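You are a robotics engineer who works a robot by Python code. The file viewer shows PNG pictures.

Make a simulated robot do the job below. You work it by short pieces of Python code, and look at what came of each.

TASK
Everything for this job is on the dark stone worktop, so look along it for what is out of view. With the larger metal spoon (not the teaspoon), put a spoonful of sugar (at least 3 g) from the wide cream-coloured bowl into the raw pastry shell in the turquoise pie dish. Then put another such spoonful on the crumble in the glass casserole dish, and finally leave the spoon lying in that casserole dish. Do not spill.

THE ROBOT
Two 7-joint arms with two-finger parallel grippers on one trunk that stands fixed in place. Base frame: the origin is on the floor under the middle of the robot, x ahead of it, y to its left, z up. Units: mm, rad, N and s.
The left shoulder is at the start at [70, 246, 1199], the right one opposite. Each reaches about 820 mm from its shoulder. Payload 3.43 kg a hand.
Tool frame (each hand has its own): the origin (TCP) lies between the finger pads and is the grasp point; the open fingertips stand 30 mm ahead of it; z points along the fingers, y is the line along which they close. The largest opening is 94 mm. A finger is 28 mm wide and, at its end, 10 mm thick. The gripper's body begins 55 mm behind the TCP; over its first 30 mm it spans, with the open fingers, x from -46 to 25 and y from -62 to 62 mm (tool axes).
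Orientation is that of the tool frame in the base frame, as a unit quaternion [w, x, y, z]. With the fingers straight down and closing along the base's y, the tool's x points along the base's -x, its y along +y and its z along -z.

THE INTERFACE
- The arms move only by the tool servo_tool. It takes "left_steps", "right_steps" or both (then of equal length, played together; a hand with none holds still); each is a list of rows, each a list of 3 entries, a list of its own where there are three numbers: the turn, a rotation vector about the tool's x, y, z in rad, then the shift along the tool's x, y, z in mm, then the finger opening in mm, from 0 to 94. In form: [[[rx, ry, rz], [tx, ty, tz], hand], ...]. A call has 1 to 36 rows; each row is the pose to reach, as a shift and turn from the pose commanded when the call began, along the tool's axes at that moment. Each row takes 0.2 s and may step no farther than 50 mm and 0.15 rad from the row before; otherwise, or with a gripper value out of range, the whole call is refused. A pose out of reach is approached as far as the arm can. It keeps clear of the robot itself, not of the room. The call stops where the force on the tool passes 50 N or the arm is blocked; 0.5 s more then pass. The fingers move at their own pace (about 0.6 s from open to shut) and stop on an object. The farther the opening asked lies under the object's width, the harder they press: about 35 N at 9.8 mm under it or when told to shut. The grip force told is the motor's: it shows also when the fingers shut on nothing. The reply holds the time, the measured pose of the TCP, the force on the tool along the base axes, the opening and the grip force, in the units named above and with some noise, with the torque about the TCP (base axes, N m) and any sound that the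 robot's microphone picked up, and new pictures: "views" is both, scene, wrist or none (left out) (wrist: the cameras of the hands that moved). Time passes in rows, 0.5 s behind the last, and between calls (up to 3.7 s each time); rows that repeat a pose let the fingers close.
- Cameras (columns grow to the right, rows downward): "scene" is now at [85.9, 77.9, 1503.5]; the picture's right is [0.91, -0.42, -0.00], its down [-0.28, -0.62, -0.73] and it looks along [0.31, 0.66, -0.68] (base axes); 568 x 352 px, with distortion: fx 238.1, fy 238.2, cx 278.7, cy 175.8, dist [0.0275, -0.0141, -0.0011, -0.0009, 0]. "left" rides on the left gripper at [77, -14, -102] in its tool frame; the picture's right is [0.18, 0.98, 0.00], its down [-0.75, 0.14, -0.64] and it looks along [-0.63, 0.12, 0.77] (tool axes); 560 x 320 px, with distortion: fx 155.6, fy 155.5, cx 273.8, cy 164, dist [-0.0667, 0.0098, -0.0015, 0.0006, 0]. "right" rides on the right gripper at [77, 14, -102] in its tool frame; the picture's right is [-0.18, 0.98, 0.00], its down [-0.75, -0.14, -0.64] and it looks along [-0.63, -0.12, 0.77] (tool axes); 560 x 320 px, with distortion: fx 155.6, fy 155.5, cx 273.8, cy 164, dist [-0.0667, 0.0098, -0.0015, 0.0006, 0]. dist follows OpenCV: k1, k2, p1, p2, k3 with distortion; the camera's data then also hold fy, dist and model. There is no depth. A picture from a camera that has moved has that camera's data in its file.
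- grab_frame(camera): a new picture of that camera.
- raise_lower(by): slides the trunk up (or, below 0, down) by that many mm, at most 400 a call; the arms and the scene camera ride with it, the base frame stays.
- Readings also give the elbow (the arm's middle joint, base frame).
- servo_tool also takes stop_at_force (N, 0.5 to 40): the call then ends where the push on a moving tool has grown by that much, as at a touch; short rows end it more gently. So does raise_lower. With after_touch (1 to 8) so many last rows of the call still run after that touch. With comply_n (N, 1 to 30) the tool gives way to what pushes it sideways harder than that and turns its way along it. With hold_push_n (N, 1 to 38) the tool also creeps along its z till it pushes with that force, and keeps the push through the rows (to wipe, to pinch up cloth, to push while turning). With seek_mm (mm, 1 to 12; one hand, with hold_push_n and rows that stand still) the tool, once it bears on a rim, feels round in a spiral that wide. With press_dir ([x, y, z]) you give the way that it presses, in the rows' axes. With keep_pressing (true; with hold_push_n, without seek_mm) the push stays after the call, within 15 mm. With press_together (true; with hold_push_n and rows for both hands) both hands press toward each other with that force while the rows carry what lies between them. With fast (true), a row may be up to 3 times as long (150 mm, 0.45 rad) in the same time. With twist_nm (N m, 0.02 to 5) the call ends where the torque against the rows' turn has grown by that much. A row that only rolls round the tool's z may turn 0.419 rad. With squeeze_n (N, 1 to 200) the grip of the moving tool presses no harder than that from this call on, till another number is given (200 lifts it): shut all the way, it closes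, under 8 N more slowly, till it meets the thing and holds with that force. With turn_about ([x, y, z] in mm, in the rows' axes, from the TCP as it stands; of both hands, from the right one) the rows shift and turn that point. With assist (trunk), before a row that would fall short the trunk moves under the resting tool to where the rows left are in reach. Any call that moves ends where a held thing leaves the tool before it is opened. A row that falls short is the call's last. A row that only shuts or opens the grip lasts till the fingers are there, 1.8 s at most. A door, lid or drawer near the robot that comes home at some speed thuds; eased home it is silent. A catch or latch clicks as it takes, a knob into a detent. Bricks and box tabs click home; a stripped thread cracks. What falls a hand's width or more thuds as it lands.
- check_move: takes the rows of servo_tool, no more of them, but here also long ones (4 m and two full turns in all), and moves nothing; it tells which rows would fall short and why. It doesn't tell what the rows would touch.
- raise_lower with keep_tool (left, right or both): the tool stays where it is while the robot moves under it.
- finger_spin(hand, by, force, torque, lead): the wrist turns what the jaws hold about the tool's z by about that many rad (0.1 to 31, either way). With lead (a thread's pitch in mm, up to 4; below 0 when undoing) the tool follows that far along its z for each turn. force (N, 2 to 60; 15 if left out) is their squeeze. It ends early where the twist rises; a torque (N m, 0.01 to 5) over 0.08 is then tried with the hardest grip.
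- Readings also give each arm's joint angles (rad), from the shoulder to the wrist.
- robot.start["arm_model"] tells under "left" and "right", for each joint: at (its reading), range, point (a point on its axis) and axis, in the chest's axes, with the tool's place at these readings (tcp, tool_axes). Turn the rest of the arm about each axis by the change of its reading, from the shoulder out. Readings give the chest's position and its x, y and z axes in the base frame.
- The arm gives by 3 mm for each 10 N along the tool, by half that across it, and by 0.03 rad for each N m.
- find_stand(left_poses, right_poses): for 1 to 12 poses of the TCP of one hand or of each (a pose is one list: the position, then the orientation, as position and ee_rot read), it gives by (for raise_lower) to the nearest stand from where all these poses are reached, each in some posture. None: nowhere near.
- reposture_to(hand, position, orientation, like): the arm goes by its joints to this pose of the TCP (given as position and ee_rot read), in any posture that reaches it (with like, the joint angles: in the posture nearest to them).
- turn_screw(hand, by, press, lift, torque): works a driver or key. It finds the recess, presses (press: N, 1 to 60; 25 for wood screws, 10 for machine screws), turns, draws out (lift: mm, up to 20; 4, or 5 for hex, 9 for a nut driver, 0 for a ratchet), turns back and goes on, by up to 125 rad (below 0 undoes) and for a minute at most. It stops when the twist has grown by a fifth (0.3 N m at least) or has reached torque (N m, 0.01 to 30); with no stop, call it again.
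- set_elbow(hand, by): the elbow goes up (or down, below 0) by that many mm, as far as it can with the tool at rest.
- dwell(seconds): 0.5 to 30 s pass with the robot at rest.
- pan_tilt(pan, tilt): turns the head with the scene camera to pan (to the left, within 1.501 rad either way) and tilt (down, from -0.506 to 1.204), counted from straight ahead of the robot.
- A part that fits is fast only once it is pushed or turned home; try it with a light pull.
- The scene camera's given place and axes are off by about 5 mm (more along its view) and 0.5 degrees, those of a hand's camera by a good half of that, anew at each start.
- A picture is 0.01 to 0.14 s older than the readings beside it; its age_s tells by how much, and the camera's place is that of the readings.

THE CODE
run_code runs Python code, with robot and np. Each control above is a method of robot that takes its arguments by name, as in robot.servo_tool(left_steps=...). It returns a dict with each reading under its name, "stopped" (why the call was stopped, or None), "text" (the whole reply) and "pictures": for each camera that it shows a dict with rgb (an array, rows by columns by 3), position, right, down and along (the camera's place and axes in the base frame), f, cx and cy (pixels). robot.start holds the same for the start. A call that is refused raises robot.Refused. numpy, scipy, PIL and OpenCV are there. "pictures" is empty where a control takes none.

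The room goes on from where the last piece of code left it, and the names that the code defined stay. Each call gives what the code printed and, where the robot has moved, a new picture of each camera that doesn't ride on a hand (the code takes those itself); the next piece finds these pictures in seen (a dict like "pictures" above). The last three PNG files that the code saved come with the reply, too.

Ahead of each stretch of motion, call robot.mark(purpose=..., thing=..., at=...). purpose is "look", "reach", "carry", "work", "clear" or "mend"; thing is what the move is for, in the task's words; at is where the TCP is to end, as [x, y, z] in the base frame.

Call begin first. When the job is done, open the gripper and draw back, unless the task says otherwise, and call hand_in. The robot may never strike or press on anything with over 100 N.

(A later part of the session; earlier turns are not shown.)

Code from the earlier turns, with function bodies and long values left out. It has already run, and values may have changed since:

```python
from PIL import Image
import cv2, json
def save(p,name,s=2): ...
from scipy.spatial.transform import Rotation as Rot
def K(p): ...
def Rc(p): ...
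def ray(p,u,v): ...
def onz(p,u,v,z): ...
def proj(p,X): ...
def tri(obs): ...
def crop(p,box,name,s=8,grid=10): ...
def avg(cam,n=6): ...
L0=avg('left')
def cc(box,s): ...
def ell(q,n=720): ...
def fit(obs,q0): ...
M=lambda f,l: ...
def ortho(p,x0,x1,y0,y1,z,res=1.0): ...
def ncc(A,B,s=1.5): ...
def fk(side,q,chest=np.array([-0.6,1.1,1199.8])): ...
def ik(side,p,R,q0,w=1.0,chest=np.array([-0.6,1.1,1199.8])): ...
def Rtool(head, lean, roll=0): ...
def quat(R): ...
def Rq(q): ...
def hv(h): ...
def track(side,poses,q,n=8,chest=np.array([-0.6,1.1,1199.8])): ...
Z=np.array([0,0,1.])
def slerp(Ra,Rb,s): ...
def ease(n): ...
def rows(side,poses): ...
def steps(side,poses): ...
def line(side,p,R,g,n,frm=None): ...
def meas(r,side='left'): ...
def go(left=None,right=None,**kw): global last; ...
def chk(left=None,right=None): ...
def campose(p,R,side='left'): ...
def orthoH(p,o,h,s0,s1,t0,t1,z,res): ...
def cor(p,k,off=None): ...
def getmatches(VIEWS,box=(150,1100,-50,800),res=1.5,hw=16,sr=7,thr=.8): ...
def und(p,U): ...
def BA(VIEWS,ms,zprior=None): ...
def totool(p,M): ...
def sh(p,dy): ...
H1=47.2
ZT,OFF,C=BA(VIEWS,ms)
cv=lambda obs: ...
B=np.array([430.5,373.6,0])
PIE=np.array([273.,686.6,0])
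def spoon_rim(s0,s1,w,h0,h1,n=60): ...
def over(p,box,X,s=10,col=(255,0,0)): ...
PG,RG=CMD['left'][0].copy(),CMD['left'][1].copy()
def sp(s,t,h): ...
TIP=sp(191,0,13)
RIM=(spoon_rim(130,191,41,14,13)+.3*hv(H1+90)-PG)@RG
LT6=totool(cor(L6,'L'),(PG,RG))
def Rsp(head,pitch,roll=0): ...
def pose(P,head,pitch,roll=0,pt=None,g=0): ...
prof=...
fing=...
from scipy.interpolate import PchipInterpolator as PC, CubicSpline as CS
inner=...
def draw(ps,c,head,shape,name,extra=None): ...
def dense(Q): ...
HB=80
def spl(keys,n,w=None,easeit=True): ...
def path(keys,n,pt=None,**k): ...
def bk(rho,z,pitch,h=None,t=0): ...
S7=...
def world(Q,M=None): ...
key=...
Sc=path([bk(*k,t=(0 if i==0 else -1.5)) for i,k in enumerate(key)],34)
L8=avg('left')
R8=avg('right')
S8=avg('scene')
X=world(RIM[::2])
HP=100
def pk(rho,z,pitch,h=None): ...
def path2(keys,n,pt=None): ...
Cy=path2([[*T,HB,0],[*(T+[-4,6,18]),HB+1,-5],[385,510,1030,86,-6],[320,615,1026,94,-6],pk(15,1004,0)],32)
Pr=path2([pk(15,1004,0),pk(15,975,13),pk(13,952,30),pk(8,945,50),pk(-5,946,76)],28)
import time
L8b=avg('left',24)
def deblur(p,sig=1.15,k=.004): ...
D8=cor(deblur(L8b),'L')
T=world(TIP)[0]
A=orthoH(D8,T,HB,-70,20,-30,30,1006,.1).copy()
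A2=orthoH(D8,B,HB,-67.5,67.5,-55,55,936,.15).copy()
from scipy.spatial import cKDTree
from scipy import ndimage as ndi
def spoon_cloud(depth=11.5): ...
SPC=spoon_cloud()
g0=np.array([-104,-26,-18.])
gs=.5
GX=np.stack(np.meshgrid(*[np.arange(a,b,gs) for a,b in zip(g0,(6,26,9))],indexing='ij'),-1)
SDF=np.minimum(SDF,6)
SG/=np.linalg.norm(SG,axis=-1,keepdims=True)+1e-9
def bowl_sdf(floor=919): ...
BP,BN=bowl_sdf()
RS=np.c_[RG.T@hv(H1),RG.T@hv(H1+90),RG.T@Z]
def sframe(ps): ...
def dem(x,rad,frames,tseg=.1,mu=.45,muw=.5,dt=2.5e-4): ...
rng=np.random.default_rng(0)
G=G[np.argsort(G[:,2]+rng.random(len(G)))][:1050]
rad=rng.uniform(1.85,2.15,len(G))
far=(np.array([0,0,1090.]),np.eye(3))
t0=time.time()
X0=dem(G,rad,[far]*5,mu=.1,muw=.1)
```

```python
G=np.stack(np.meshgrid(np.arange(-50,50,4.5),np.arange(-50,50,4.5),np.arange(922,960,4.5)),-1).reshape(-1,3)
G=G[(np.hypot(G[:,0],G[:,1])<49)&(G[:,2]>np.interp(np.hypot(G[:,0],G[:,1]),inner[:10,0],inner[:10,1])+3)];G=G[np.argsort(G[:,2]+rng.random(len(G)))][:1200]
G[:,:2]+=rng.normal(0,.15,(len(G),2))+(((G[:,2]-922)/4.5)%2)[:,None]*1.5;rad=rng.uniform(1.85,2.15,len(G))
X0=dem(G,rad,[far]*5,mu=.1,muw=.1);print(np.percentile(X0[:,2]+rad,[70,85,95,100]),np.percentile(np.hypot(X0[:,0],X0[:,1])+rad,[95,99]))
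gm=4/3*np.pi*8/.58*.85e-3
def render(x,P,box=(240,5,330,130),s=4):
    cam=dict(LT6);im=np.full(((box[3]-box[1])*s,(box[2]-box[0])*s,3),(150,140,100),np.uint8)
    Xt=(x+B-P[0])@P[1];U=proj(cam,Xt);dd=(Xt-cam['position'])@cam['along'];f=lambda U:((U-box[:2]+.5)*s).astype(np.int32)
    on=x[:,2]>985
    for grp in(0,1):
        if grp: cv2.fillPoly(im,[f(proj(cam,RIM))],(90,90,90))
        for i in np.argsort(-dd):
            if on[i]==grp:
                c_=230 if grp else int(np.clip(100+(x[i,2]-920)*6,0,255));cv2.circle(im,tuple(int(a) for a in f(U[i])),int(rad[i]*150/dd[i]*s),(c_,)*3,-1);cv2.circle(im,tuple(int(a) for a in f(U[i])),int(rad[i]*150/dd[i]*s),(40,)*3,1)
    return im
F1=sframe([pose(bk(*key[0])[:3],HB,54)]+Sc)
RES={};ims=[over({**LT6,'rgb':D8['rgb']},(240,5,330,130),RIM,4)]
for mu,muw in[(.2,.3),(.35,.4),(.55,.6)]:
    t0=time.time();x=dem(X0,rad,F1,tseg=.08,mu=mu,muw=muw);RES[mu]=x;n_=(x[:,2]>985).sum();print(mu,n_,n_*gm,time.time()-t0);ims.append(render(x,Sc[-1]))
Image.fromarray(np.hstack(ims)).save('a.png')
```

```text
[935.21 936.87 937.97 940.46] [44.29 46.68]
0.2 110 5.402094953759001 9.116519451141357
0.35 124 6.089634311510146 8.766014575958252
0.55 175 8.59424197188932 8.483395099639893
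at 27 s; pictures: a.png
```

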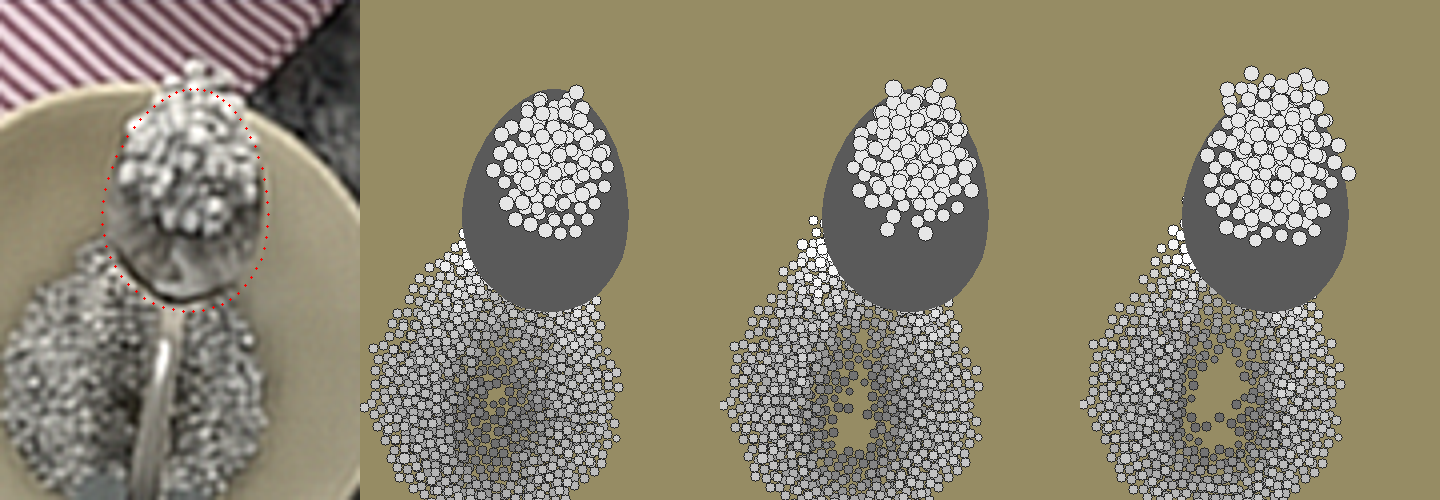

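```python
robot.mark(purpose='carry',thing='spoonful of sugar to the pastry shell',at=Cy[-1][0].tolist())
r=go(Cy)
L9=avg('left');R9=avg('right');S9=avg('scene');M9=meas(r)
Image.fromarray(np.hstack([over({**LT6,'rgb':p['rgb']},(240,5,330,100),RIM,8) for p in (L8,L9)])).save('a.png')
Image.fromarray(over(cor(L9,'L'),(0,0,560,320),np.vstack([ell([*PIE[:2],965.5,121],90),ell([*PIE[:2],928,80],60)]),3)).save('b.png')
Image.fromarray(np.hstack([ortho(p,PIE[0]-125,PIE[0]+125,PIE[1]-125,PIE[1]+125,926,.5) for p in (C['L0'],cor(L9,'L'),cor(S7,'S'))])).save('c.png')
```

```text
left pos [ 293.3  567.9 1019.6] err [ 0.14  0.25 -0.54] rot err deg [ 0.22 -0.25 -0.02] F [-0.2, 0.2, -0.2] T [-0.04, 0.02, 0.03] w 8.6 32.2 
 q [2.714, 0.134, -0.658, 2.286, -1.29, -0.576, -0.546] elbow [207.9, 302.6, 1448.3]
t 33.8 stopped None chest [-0.7, 1.0, 1199.7] ["left joints allow a turn about the tool's z of: [2.443, -5.236]"]
at 34 s; pictures: scene, a.png, b.png, c.png
```

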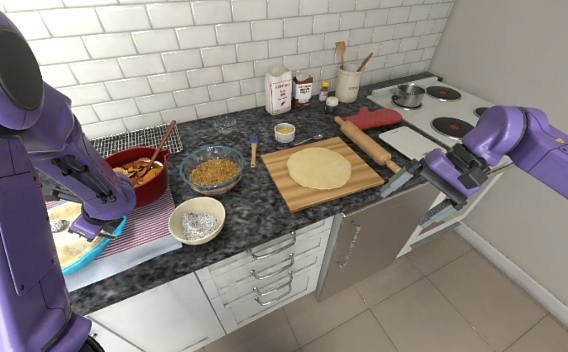

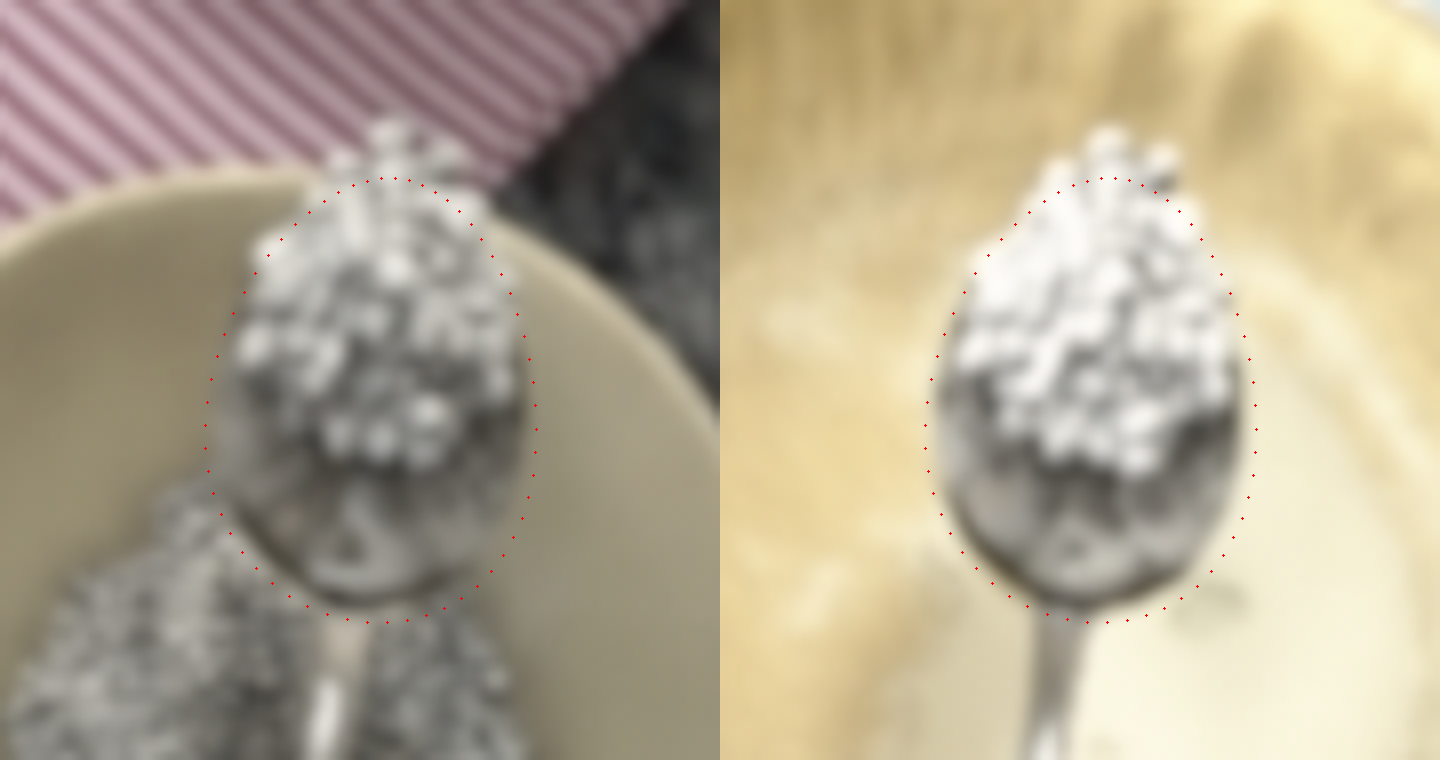

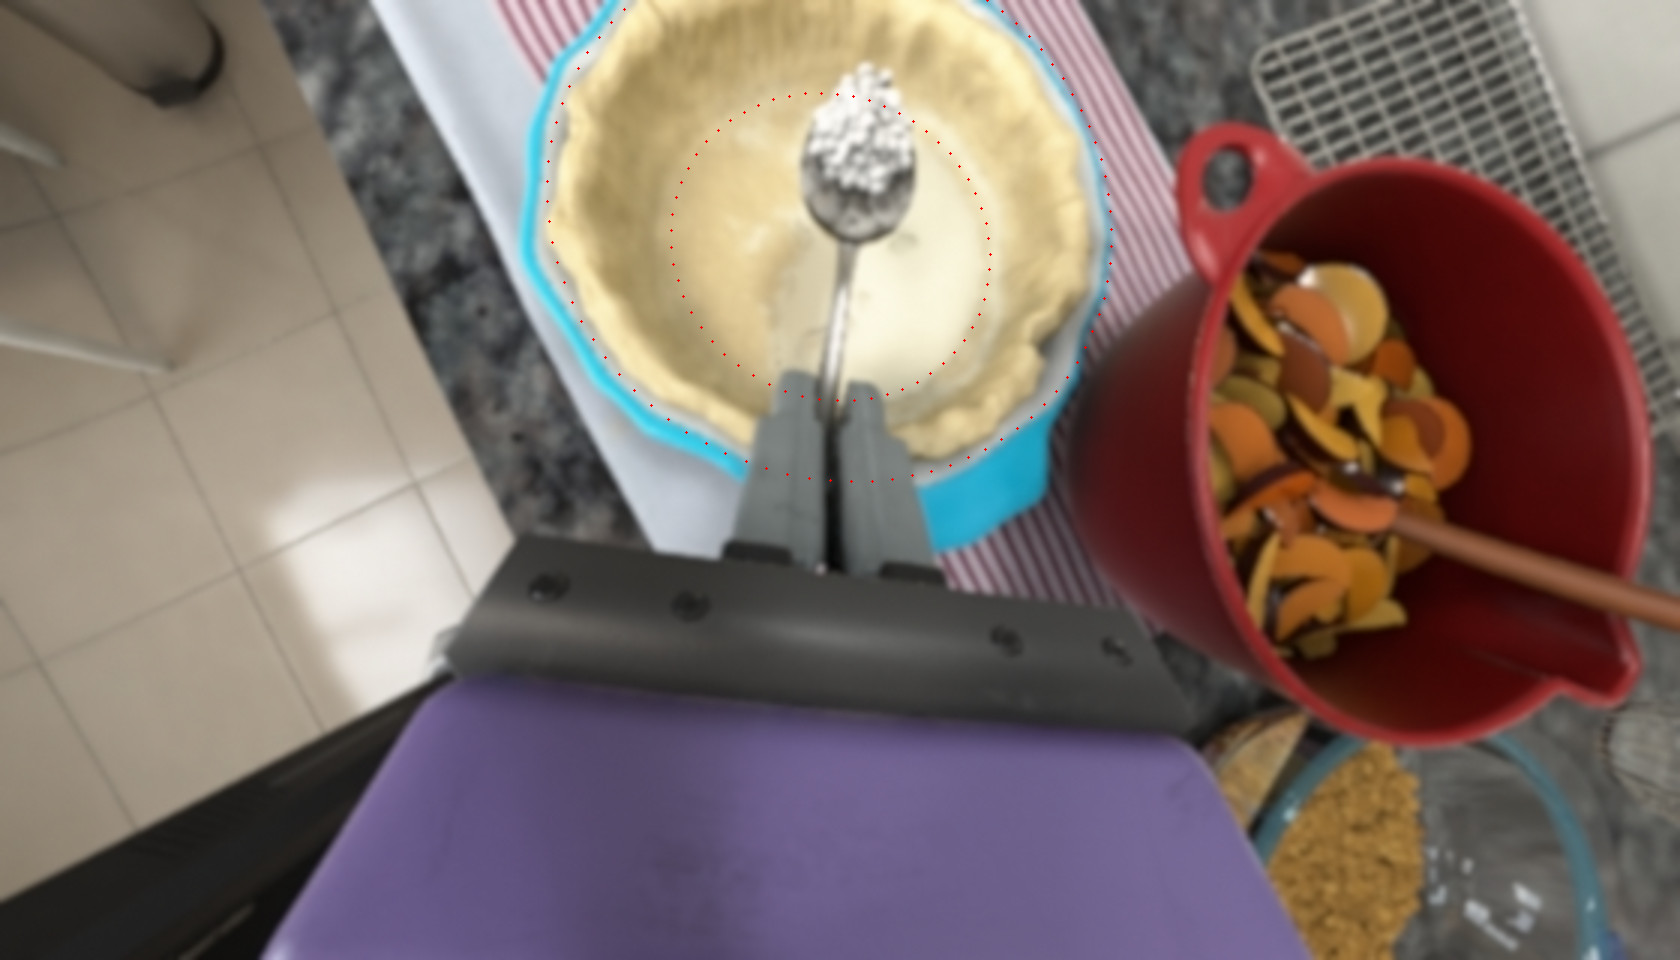

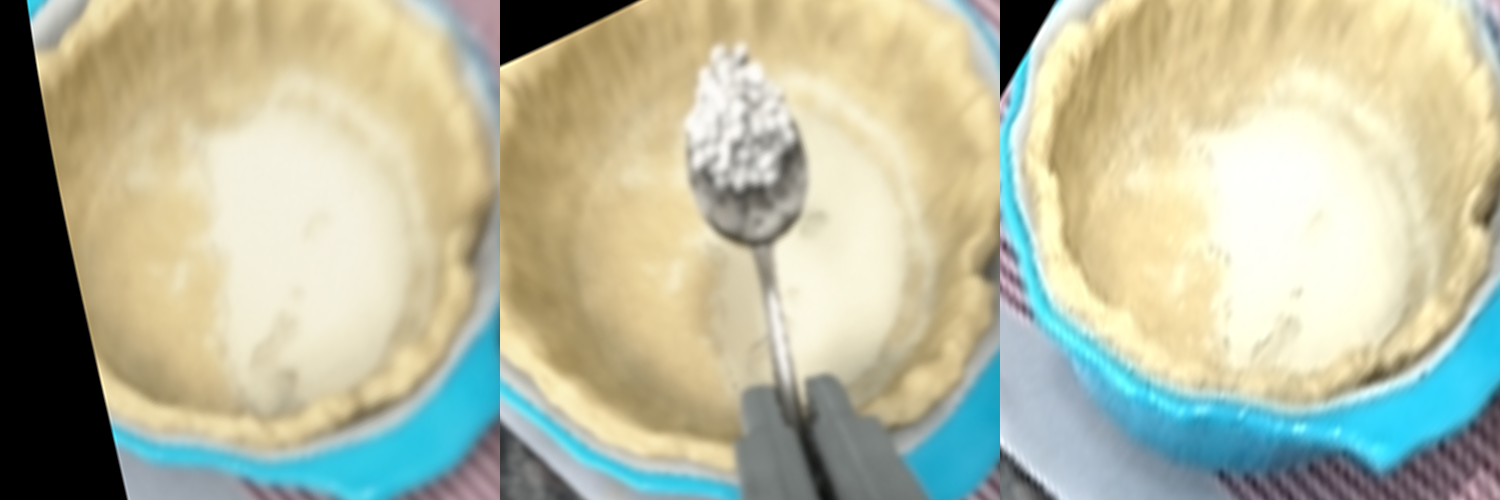

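```python
Pr=path2([pk(15,1004,0),pk(15,975,13),pk(13,952,30),pk(8,945,50),pk(-5,946,74)],22)
chk(Pr)
robot.mark(purpose='work',thing='pour the sugar into the pastry shell',at=Pr[-1][0].tolist())
r=go(Pr)
L10=avg('left');S10=avg('scene');M10=meas(r)
save(L10,'b.png',3);crop(S9,(165,190,235,250),'c.png',14)
```

```text
L steps (np.float64(11.703443088059727), 0.10402068543078401) 22
every row is in reach
left pos [ 277.8  659.1 1081.7] err [ 0.92 -0.89  0.86] rot err deg [ 0.21 -0.13  0.08] F [-0.1, 0.4, -0.8] T [0.03, -0.01, 0.03] w 9.0 32.3 
 q [2.742, 0.759, -1.08, 1.211, 0.939, -1.937, -2.072] elbow [159.0, 463.8, 1371.4]
t 38.6 stopped None chest [0.3, 0.4, 1198.5] ["left joints allow a turn about the tool's z of: [1.047, -5.061]"]
at 39 s; pictures: scene, b.png, c.png
```

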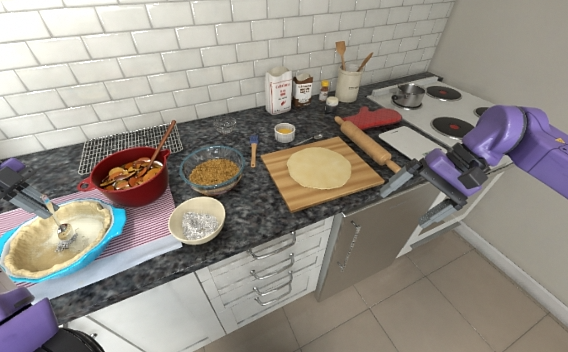

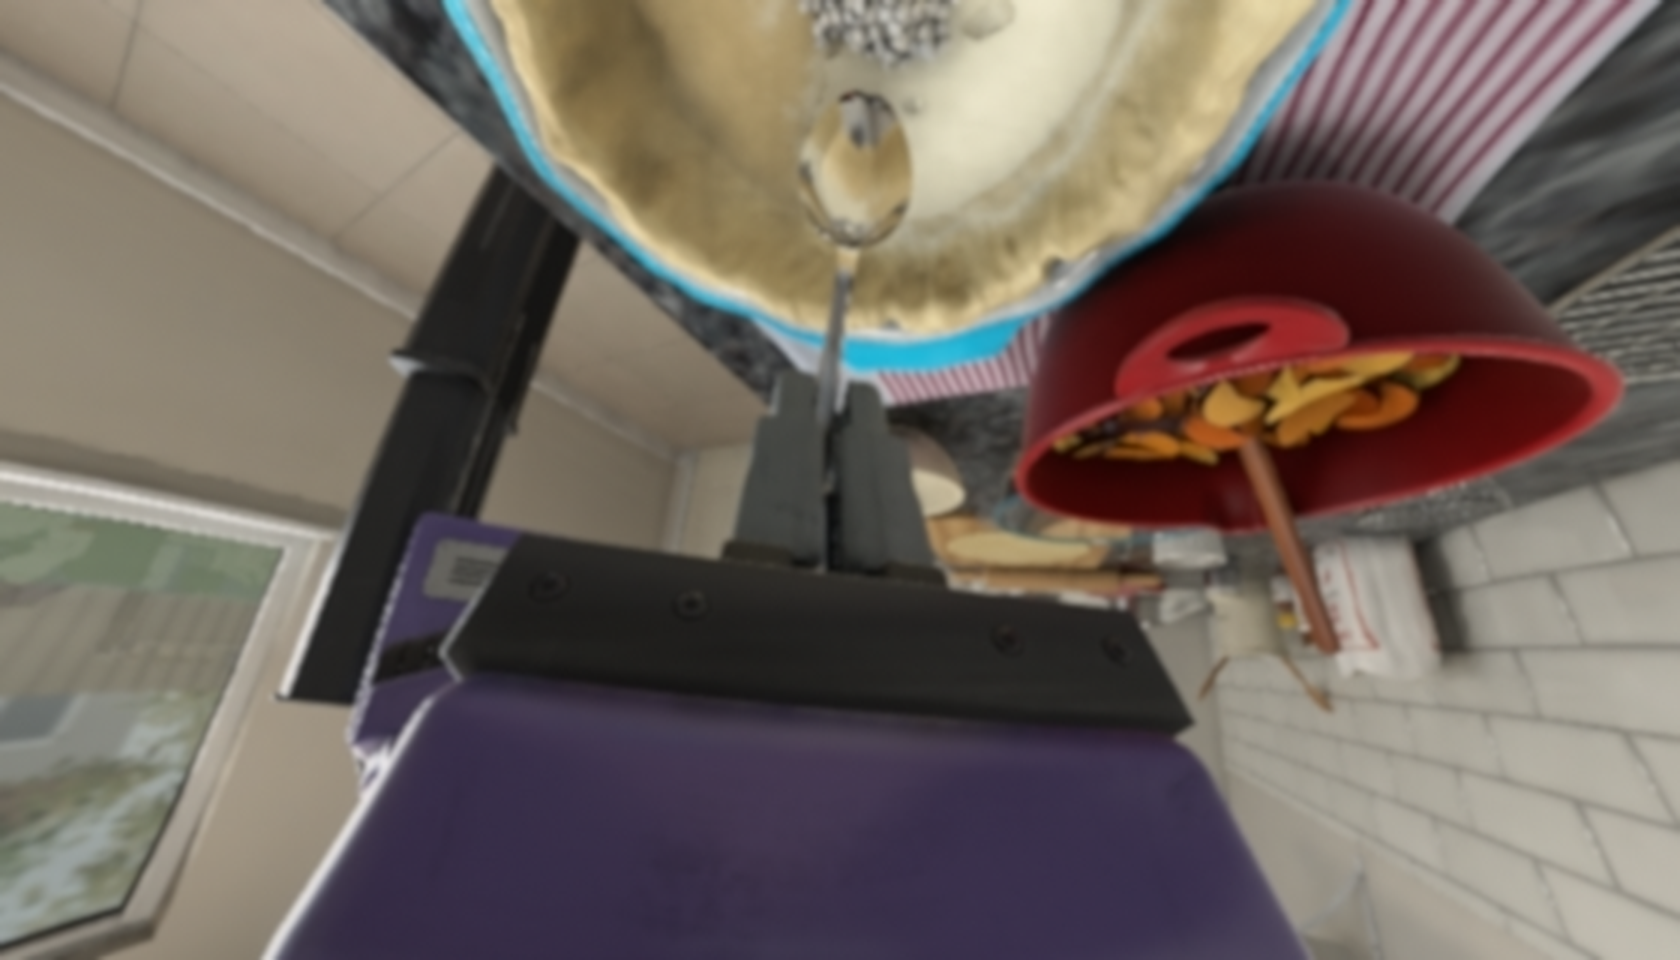

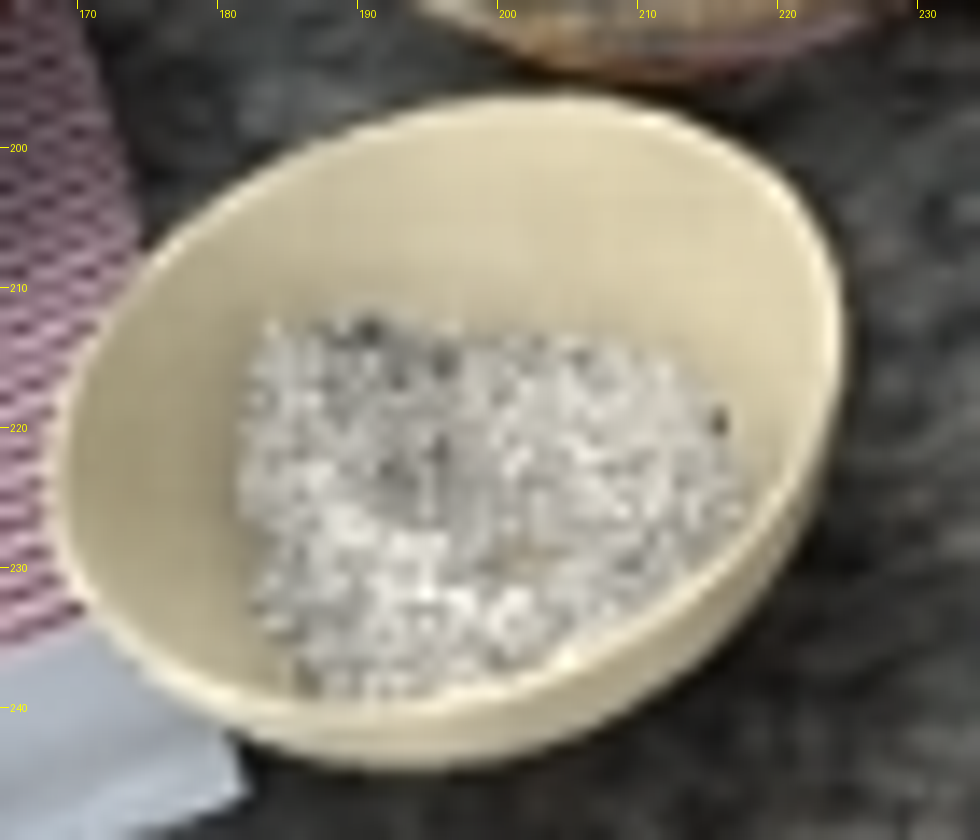

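```python
Image.fromarray(np.hstack([ortho(p,PIE[0]-60,PIE[0]+60,PIE[1]-45,PIE[1]+75,928,.2) for p in (cor(deblur(L10),'L'),cor(S10,'S'))])).save('c.png')
rad_all=rad.copy()
key2=np.array([(-27,962,54),(-27,945,55),(-23,930.5,54),(-12,924,50),(0,922.5,44.5),(14,924,39),(28,928.5,34.5),(40.5,935,31),(50,943.5,27),(57.5,954.5,21),(60,970,13.5),(57,988,6),(52,1008,0)],float)
ims=[]
for mu,muw in[(.35,.4),(.55,.6)]:
    keep=RES[mu][:,2]<985;rad=rad_all[keep];row=[]
    for h in (80,55,110):
        ps=path([bk(*k,h=h) for k in key2],34)
        x=dem(RES[mu][keep],rad,sframe(ps),tseg=.07,mu=mu,muw=muw);n_=(x[:,2]>985).sum();print(mu,h,n_,round(n_*gm,1));row.append(render(x,ps[-1]))
    ims.append(np.hstack(row))
Image.fromarray(np.vstack(ims)).save('a.png')
```

```text
0.35 80 40 2.0
0.35 55 45 2.2
0.35 110 42 2.1
0.55 80 28 1.4
0.55 55 29 1.4
0.55 110 27 1.3
at 39 s; pictures: c.png, a.png
```

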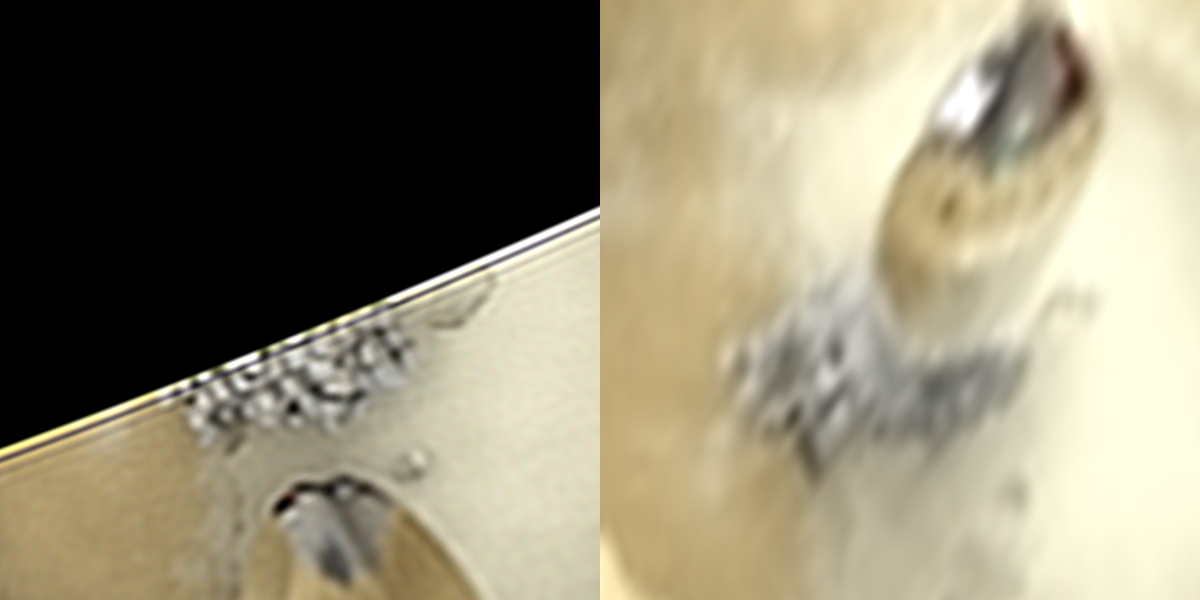

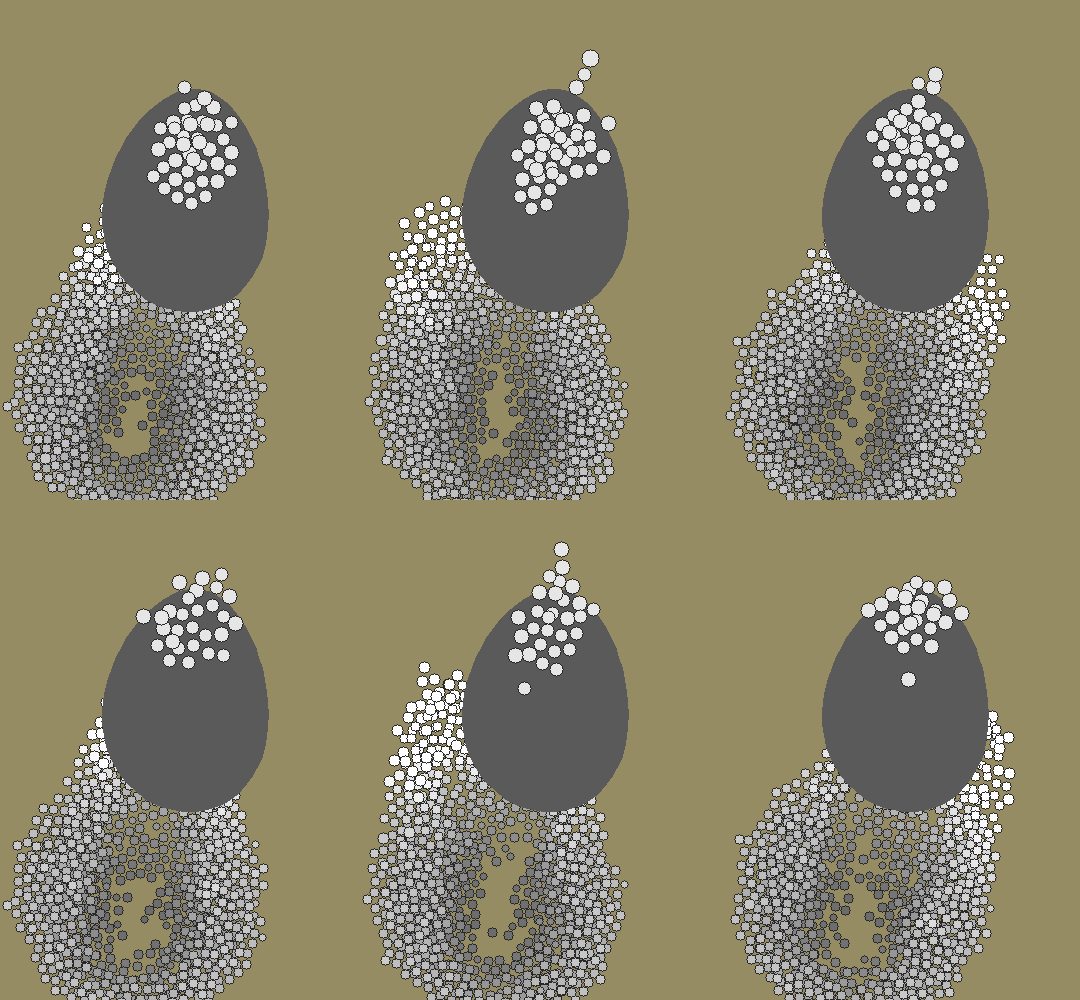

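```python
SPT=(SPC[::25]+[0,0,-.7])@RS.T+TIP
FG=np.vstack([dense(fing[:4])+[0,y,0] for y in(-15,0,15)]+[dense(prof[7:])])
def clear(P):
    W=world(SPT,P)-B;r_=np.hypot(W[:,0],W[:,1]);a=np.clip((r_*4+.5).astype(int),0,359);b=np.clip(((W[:,2]-905)*4+.5).astype(int),0,779)
    d=((r_-BP[a,b,0])*BN[a,b,0]+(W[:,2]-BP[a,b,1])*BN[a,b,1]);d=np.where(W[:,2]<981,d,np.hypot(r_-73.5,W[:,2]-980))
    W=world(FG,P)-B;return d.min(),np.hypot(np.hypot(W[:,0],W[:,1])-73.5,W[:,2]-980).min()-1.5
def mk(keys,n=34,cl=3.2):
    # keys: rho,t,z,pitch,heading,roll ; rho,t along/across HB
    out=[]
    for x in spl([[*(B+k[0]*hv(HB)+k[1]*hv(HB+90)+k[2]*Z),k[4],k[3],k[5]] for k in keys],n,[1,1,1,1.5,1.5,1]):
        for it in range(80):
            P=pose(x[:3],x[3],x[4],x[5]);c1,c2=clear(P)
            if c2<5.5:x[4]+=.3
            elif c1<cl:
                d=B+997*Z-x[:3];x[:3]+=.25*d/np.linalg.norm(d)
            else:break
        out.append(P)
    return out
def bank(sg,t=22,roll=8,h=80):
    return [(-27,sg*t*.85,962,54,h,sg*roll),(-27,sg*t*.85,945,55,h,sg*roll),(-22,sg*t*.9,933,54,h,sg*roll),(-11,sg*t,927,50,h,sg*roll),(1,sg*t,925.5,44,h,sg*roll),(15,sg*t,927,38,h,sg*roll),(28,sg*t*.95,931,33,h,sg*roll*.8),(39,sg*t*.9,937,30,h,sg*roll*.6),(48,sg*t*.8,945,26,h,sg*roll*.3),(55,sg*t*.7,956,20,h,0),(58,sg*t*.5,970,13.5,h,0),(56,sg*t*.3,988,6,h,0),(52,0,1008,0,h,0)]
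def rotk(h,t0=0):
    a=np.radians(h-HB);return [(k[0]*np.cos(a)-t0*np.sin(a),k[0]*np.sin(a)+t0*np.cos(a),k[1],k[2],h,0) for k in key2]
def trial(cands,mus=((.35,.4),(.55,.6)),show=True,cl=3.2):
    ims=[]
    for mu,muw in mus:
        global rad
        keep=RES[mu][:,2]<985;rad=rad_all[keep];row=[]
        for nm,ks in cands.items():
            ps=mk(ks,cl=cl);x=dem(RES[mu][keep],rad,sframe(ps),tseg=.07,mu=mu,muw=muw);n_=(x[:,2]>985).sum();print(mu,nm,n_,round(n_*gm,1));row.append(render(x,ps[-1],s=3))
        ims.append(np.hstack(row))
    Image.fromarray(np.vstack(ims)).save('a.png')
trial({'L22':bank(1),'R22':bank(-1),'R28':bank(-1,28),'h20':rotk(20),'h135':rotk(135)})
```

```text
0.35 L22 79 3.9
0.35 R22 64 3.1
0.35 R28 51 2.5
0.35 h20 48 2.4
0.35 h135 46 2.3
0.55 L22 78 3.8
0.55 R22 76 3.7
0.55 R28 67 3.3
0.55 h20 49 2.4
0.55 h135 36 1.8
at 39 s; pictures: a.png
```

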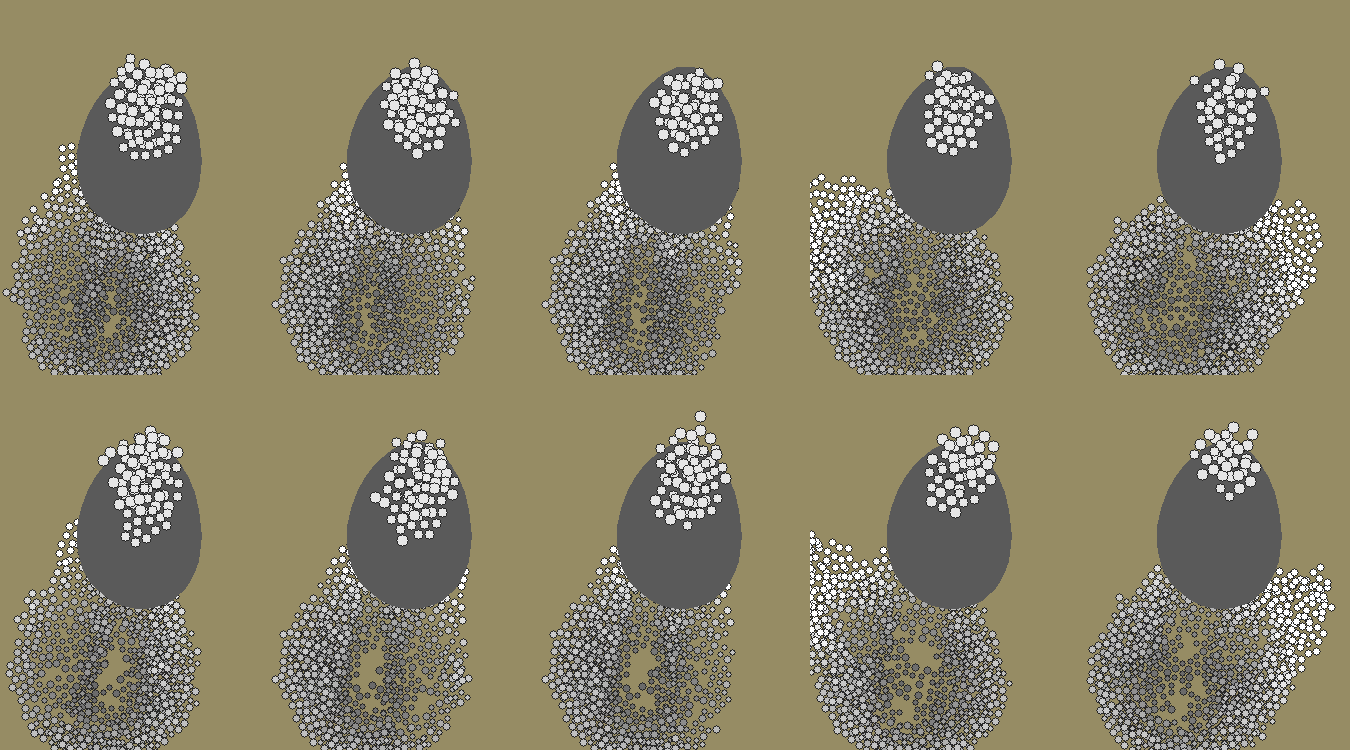

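```python
import os
print(os.cpu_count())
def fwd(t=0,t2=None):
    t2=t if t2 is None else t2
    return [(k[0],np.interp(k[0],[-23,40],[t,t2]),k[1],k[2],80,0) for k in key2[2:]]
def loop(sg,t=0):
    return [(42,sg*34,975,55,80,0),(38,sg*34,942,55,80,0),(22,sg*36,935,57,80,0),(4,sg*30,930,59,80,0),(-12,sg*18,927,60,80,0),(-22,sg*10,938,58,80,0),(-28,sg*3,948,56,80,0),(-28,t,938,55,80,0)]+fwd(t)
def side(sg,t=0,rho=15,pit=42,roll=0,tend=12):
    return [(rho,sg*42,975,pit,80,roll),(rho,sg*42,938,pit,80,roll),(rho,sg*28,929,pit,80,roll),(rho-2,sg*tend,925,pit+2,80,roll),(rho-12,sg*tend,942,48,80,0),(-16,sg*4,950,53,80,0),(-28,t,940,55,80,0)]+fwd(t)
def diag(sg,roll=0):
    return [(-24,-sg*26,962,54,80,0),(-22,-sg*26,935,54,80,-sg*roll),(-10,-sg*19,927,50,80,-sg*roll),(3,-sg*10,923,44,80,-sg*roll),(16,sg*3,924,38,80,-sg*roll),(28,sg*14,929,33,80,-sg*roll),(38,sg*20,937,30,80,-sg*roll*.5),(46,sg*22,945,26,80,0),(53,sg*20,956,20,80,0),(57,sg*14,970,13,80,0),(56,sg*6,988,6,80,0),(52,0,1008,0,80,0)]
def trial(cands,mus=((.35,.4),(.55,.6)),cl=3.2):
    ims=[];global rad
    for mu,muw in mus:
        keep=RES[mu][:,2]<985;rad=rad_all[keep];row=[]
        for nm,ks in cands.items():
            n=int(np.linalg.norm(np.diff(np.array(ks)[:,:4],axis=0),axis=1).sum()/6)
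            ps=mk(ks,n,cl=cl);x=dem(RES[mu][keep],rad,sframe(ps),tseg=.06,mu=mu,muw=muw);n_=(x[:,2]>985).sum();print(mu,nm,n,n_,round(n_*gm,1));row.append(render(x,ps[-1],s=3))
        ims.append(np.hstack(row))
    Image.fromarray(np.vstack(ims)).save('a.png')
trial({'loopL':loop(1),'sideL':side(1,-5),'sideR':side(-1,5),'diagL':diag(1,10),'L15':bank(1,15,0)})
```

```text
2
0.35 loopL 49 66 3.2
0.35 sideL 50 77 3.8
0.35 sideR 50 91 4.5
0.35 diagL 33 58 2.8
0.35 L15 30 71 3.5
0.55 loopL 49 42 2.1
0.55 sideL 50 59 2.9
0.55 sideR 50 78 3.8
0.55 diagL 33 49 2.4
0.55 L15 30 65 3.2
at 39 s; pictures: a.png
```

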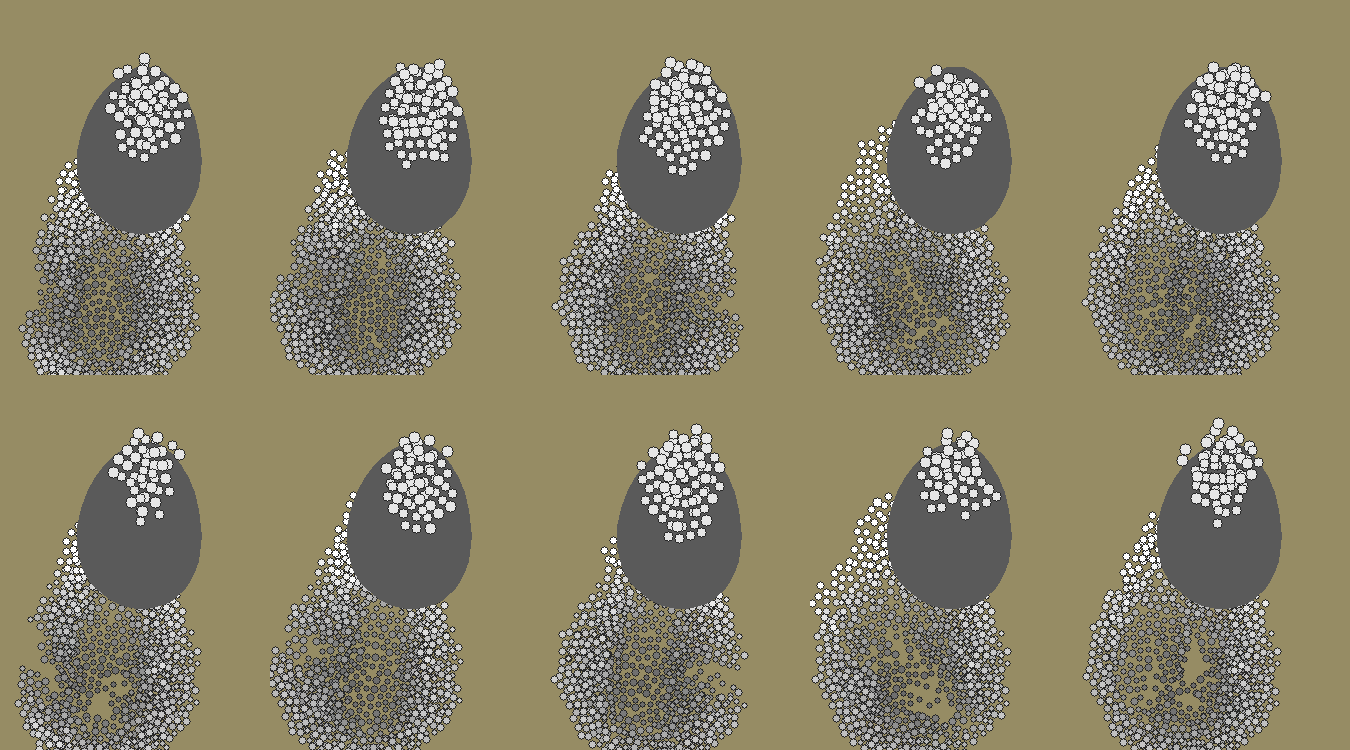

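```python
print('hole',tri([(cor(S9,'S'),202.3,229.3),(cor(L8,'L'),271.4,105.8)]))
def lat(sg,rho=22,pit=36,r0=55,r1=42,r2=15):
    return [(rho,-sg*36,965,pit+4,80,-sg*r0),(rho,-sg*36,940,pit+2,80,-sg*r0),(rho,-sg*22,928,pit,80,-sg*r0),(rho,-sg*6,923,pit,80,-sg*(r0+r1)/2),(rho,sg*10,923,pit,80,-sg*r1),(rho+1,sg*24,928,pit,80,-sg*(r1+r2)/2),(rho+4,sg*35,936,pit-3,80,-sg*r2),(rho+10,sg*42,947,pit-9,80,0),(rho+20,sg*38,962,20,80,sg*3),(52,sg*22,985,8,80,0),(52,0,1008,0,80,0)]
trial({'latL':lat(1),'latR':lat(-1),'latL30':lat(1,32,30),'latL10':lat(1,12,38)})
trial({'L22':bank(1),'L20r0':bank(1,20,0)},cl=1.5,mus=((.35,.4),))
```

```text
hole (array([429.98, 370.85, 924.65]), [array([-0.4, -0. ]), array([0.3, 0.7])])
0.35 latL 34 80 3.9
0.35 latR 34 88 4.3
0.35 latL30 33 87 4.3
0.35 latL10 35 77 3.8
0.55 latL 34 86 4.2
0.55 latR 34 88 4.3
0.55 latL30 33 76 3.7
0.55 latL10 35 81 4.0
0.35 L22 30 67 3.3
0.35 L20r0 30 78 3.8
at 39 s; pictures: a.png
```

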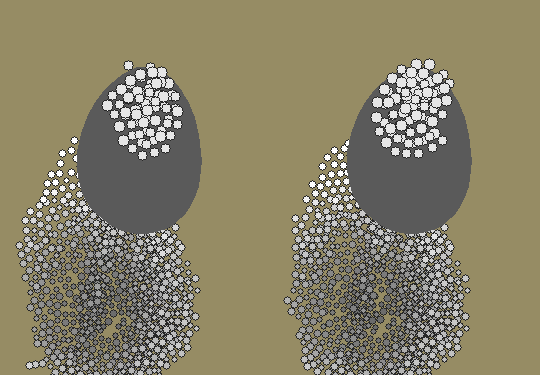

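```python
def depthmap(x):
    x=x[x[:,2]<985];Hh=np.histogram2d(-(x@hv(HB)),-(x@hv(HB+90)),bins=[np.arange(-75,76,1.)]*2)[0]
    return ndi.gaussian_filter(Hh,3)*gm/.85e-3
def rview(x,cam,box,s):
    im=np.array(Image.fromarray(np.asarray(cam['rgb']).astype(np.uint8)).crop(box).resize(((box[2]-box[0])*s,(box[3]-box[1])*s),Image.BICUBIC));im2=im.copy()
    x=x[x[:,2]<985];U=proj(cam,x+B);dd=(x+B-cam['position'])@cam['along']
    for i in np.argsort(-dd):
        c_=int(np.clip(100+(x[i,2]-920)*6,0,255));cv2.circle(im2,tuple(int(a) for a in (U[i]-box[:2]+.5)*s),int(2*cam['f']/dd[i]*s),(c_,c_,255),-1)
    return np.hstack([im,im2])
D=depthmap(RES[.35]);print('t:',np.arange(50,-51,-10));
for r_ in range(60,-51,-10):print(r_,D[75-r_,25:126:10].round())
Image.fromarray(np.vstack([rview(RES[.35],cor(S10,'S'),(168,195,228,245),10),rview(RES[.35],cor(R9,'R'),(375,0,435,55),10)])).save('a.png')
```

```text
t: [ 50  40  30  20  10   0 -10 -20 -30 -40 -50]
60 [0. 0. 0. 2. 6. 6. 4. 1. 0. 0. 0.]
50 [ 0.  0.  1.  9. 10. 10. 10.  7.  0.  0.  0.]
40 [ 0.  0.  5. 12. 11.  9. 11.  9.  2.  0.  0.]
30 [ 0.  1.  9. 14. 11.  5. 10. 13.  7.  0.  0.]
20 [ 0.  4. 11. 14.  8.  4.  9. 12. 10.  4.  0.]
10 [ 0.  7. 12. 14.  6.  2.  7. 12. 11.  6.  0.]
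0 [ 0.  7. 12. 14.  5.  1.  5. 12. 12.  7.  0.]
-10 [ 1.  5. 11. 11.  6.  1.  4. 11. 12.  6.  0.]
-20 [ 0.  3.  9. 12.  7.  4.  5. 10.  9.  3.  0.]
-30 [0. 0. 5. 8. 7. 6. 7. 9. 5. 0. 0.]
-40 [0. 0. 0. 2. 6. 6. 5. 3. 1. 0. 0.]
-50 [0. 0. 0. 0. 0. 0. 0. 0. 0. 0. 0.]
at 39 s; pictures: a.png
```

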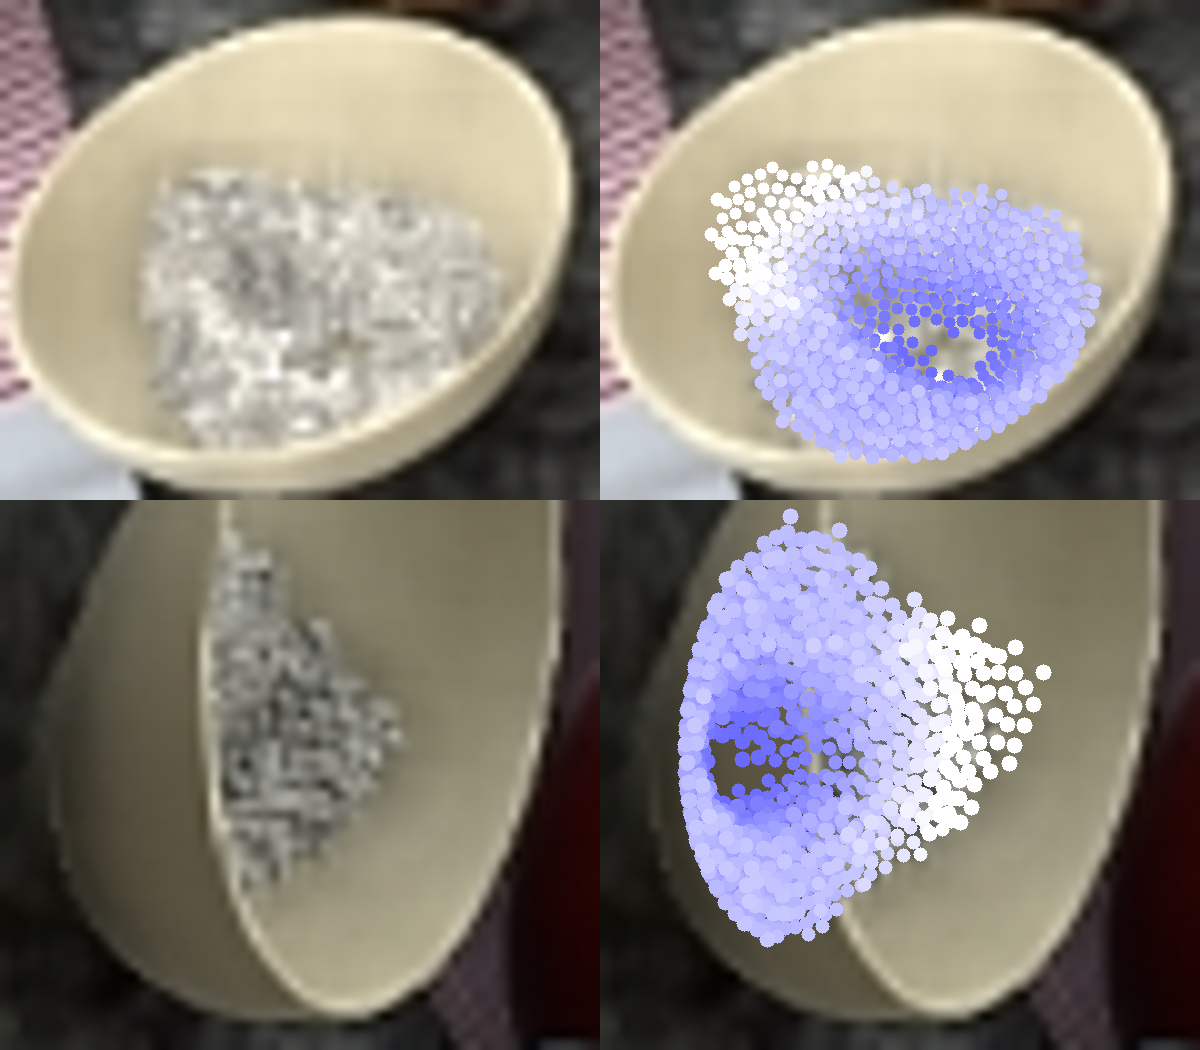

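```python
import multiprocessing as mp
rad=rad_all
RES[.25]=dem(X0,rad,F1,tseg=.12,mu=.25,muw=.33);print((RES[.25][:,2]>985).sum())
def seat(rho,t,roll,h,extra=0,cl=3.2):
    z=np.interp(np.hypot(rho,t),inner[:10,0],inner[:10,1])+cl;pit=20
    for it in range(400):
        c1,c2=clear(pose(B+rho*hv(HB)+t*hv(HB+90)+z*Z,h,pit,roll))
        W=world(dense(prof[7:]),pose(B+rho*hv(HB)+t*hv(HB+90)+z*Z,h,pit,roll))-B;under=((np.hypot(W[:,0],W[:,1])>73)&(W[:,2]<982)).any()
        if under: pit+=2
        elif c2<5.5+extra: pit+=.7
        elif c1<cl: z+=max(.25,(cl-c1)*.7)
        else: break
    return (rho,t,z,pit,h,roll)
def stroke(v):
    h=float(np.clip(v[12],55,110));P=np.array(v[:12]).reshape(4,3);ks=[]
    for rho,t,roll in PC([0,1,2,3],P)(np.linspace(0,3,8)):
        r_=np.hypot(rho,t);s=min(1,52/r_);ks.append(seat(rho*s,t*s,float(np.clip(roll,-55,55)),h))
    a=ks[0];e=ks[-1];u=np.array(e[:2])/np.hypot(*e[:2]);f=np.array([np.cos(np.radians(h-HB)),np.sin(np.radians(h-HB))]);un=lambda a:a/np.linalg.norm(a)
    return [(a[0],a[1],max(962,a[2]+15),a[3]+3,h,a[5])]+ks+[(*(56*un(u*.9+f*.1)),max(956,e[2]+8),e[3]-7,h,e[5]*.4),(*(58*un(u*.7+f*.3)),971,14,h,0),(*(56*un(u*.4+f*.6)),988,6,h,0),(*(52*f),1008,0,h,0)]
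def ev(a):
    v,mu,muw=a
    try:
        ks=stroke(v);n=int(np.linalg.norm(np.diff(np.array(ks)[:,:4],axis=0),axis=1).sum()/6);ps=mk(ks,n)
        keep=RES[mu][:,2]<985;fr=sframe(ps);i0=max(0,next(i for i,f in enumerate(fr) if f[0][2]<955)-1);i1=next(i for i,f in enumerate(fr) if i>8 and f[0][2]>980)
        x=dem(RES[mu][keep],rad_all[keep],fr[i0:i1+1],tseg=.06,mu=mu,muw=muw,dt=3.3e-4);l=(x-fr[i1][0])@fr[i1][1]
        return int(((l[:,2]>-13)&(abs(l[:,1])<20)&(l[:,0]<0)&(l[:,0]>-61)&(x[:,2]>968)).sum())
    except Exception as e: return -1
seeds={'bank':[-20,20,0, 3,22,-5, 27,21,-5, 47,17,0,80],'latR':[22,36,55, 22,10,50, 23,-20,35, 32,-40,0,80],'latL':[30,-32,-55, 30,-8,-48, 32,18,-30, 38,34,0,80],
 'hookR':[-12,26,20, 14,24,30, 33,4,35, 42,-26,5,80],'hookL':[-12,-26,-20, 14,-24,-30, 33,-4,-35, 42,26,-5,80],'crossL':[0,-36,-50, 6,-12,-40, 24,12,-15, 45,22,0,80],'crossR':[0,36,50, 6,12,40, 24,-12,15, 45,-22,0,80]}
t0=time.time()
with mp.get_context('fork').Pool(2) as pool: out=pool.map(ev,[(v,*m) for v in seeds.values() for m in((.25,.33),(.35,.4))])
print(dict(zip(seeds,np.reshape(out,(-1,2)).tolist())),time.time()-t0)
```

```text
112
Traceback (most recent call last):
  File "code38", line 32, in <module>
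    with mp.get_context('fork').Pool(2) as pool: out=pool.map(ev,[(v,*m) for v in seeds.values() for m in((.25,.33),(.35,.4))])
                                                     ~~~~~~~~^^^^^^^^^^^^^^^^^^^^^^^^^^^^^^^^^^^^^^^^^^^^^^^^^^^^^^^^^^^^^^^^^^
_pickle.PicklingError: Can't pickle <function ev at 0x7f6d572347c0>: attribute lookup ev on __main__ failed
at 39 s; pictures: none, as the robot has not moved
```

```python
t0=time.time()
out=[ev((v,*m)) for v in seeds.values() for m in((.25,.33),(.35,.4))]
print(dict(zip(seeds,np.reshape(out,(-1,2)).tolist())),time.time()-t0)
```

```text
{'bank': [61, 61], 'latR': [94, 96], 'latL': [68, 72], 'hookR': [81, 75], 'hookL': [78, 77], 'crossL': [88, 87], 'crossR': [86, 80]} 41.42981815338135
at 39 s; pictures: none, as the robot has not moved
```

```python
LOG=[]
mean=np.array(seeds['latR'],float);sg=np.array([8,4,10, 8,6,10, 8,6,12, 8,7,14,8.])
def gen(n=14):
    global mean
    V=mean+rng.normal(size=(n,13))*sg;V[:,[2,5,8,11]]=np.clip(V[:,[2,5,8,11]],-55,55);V[:,12]=np.clip(V[:,12],60,105)
    s=np.array([np.mean([ev((v,*m)) for m in((.25,.33),(.35,.4))]) for v in V]);LOG.extend(zip(s,V))
    top=sorted(LOG,key=lambda a:-a[0])[:4];mean=np.average([v for _,v in top],0,weights=[4,3,2,1]);print(np.sort(s)[::-1],mean.round())
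t0=time.time()
for i in range(2):gen()
print(time.time()-t0)
```

```text
[88.5 85.  85.  84.  83.  83.  82.5 80.  78.5 75.5 73.  72.  64.5 38.5] [ 21.  36.  44.  19.  18.  45.  25. -18.  43.  40. -45.  16.  80.]
[108.  101.   92.   85.5  84.5  81.5  81.   80.   77.5  73.5  67.   66.5  65.5  54.5] [ 22.  37.  48.  19.  21.  51.  21. -20.  40.  33. -45.  17.  74.]
181.91012716293335
at 39 s; pictures: none, as the robot has not moved
```

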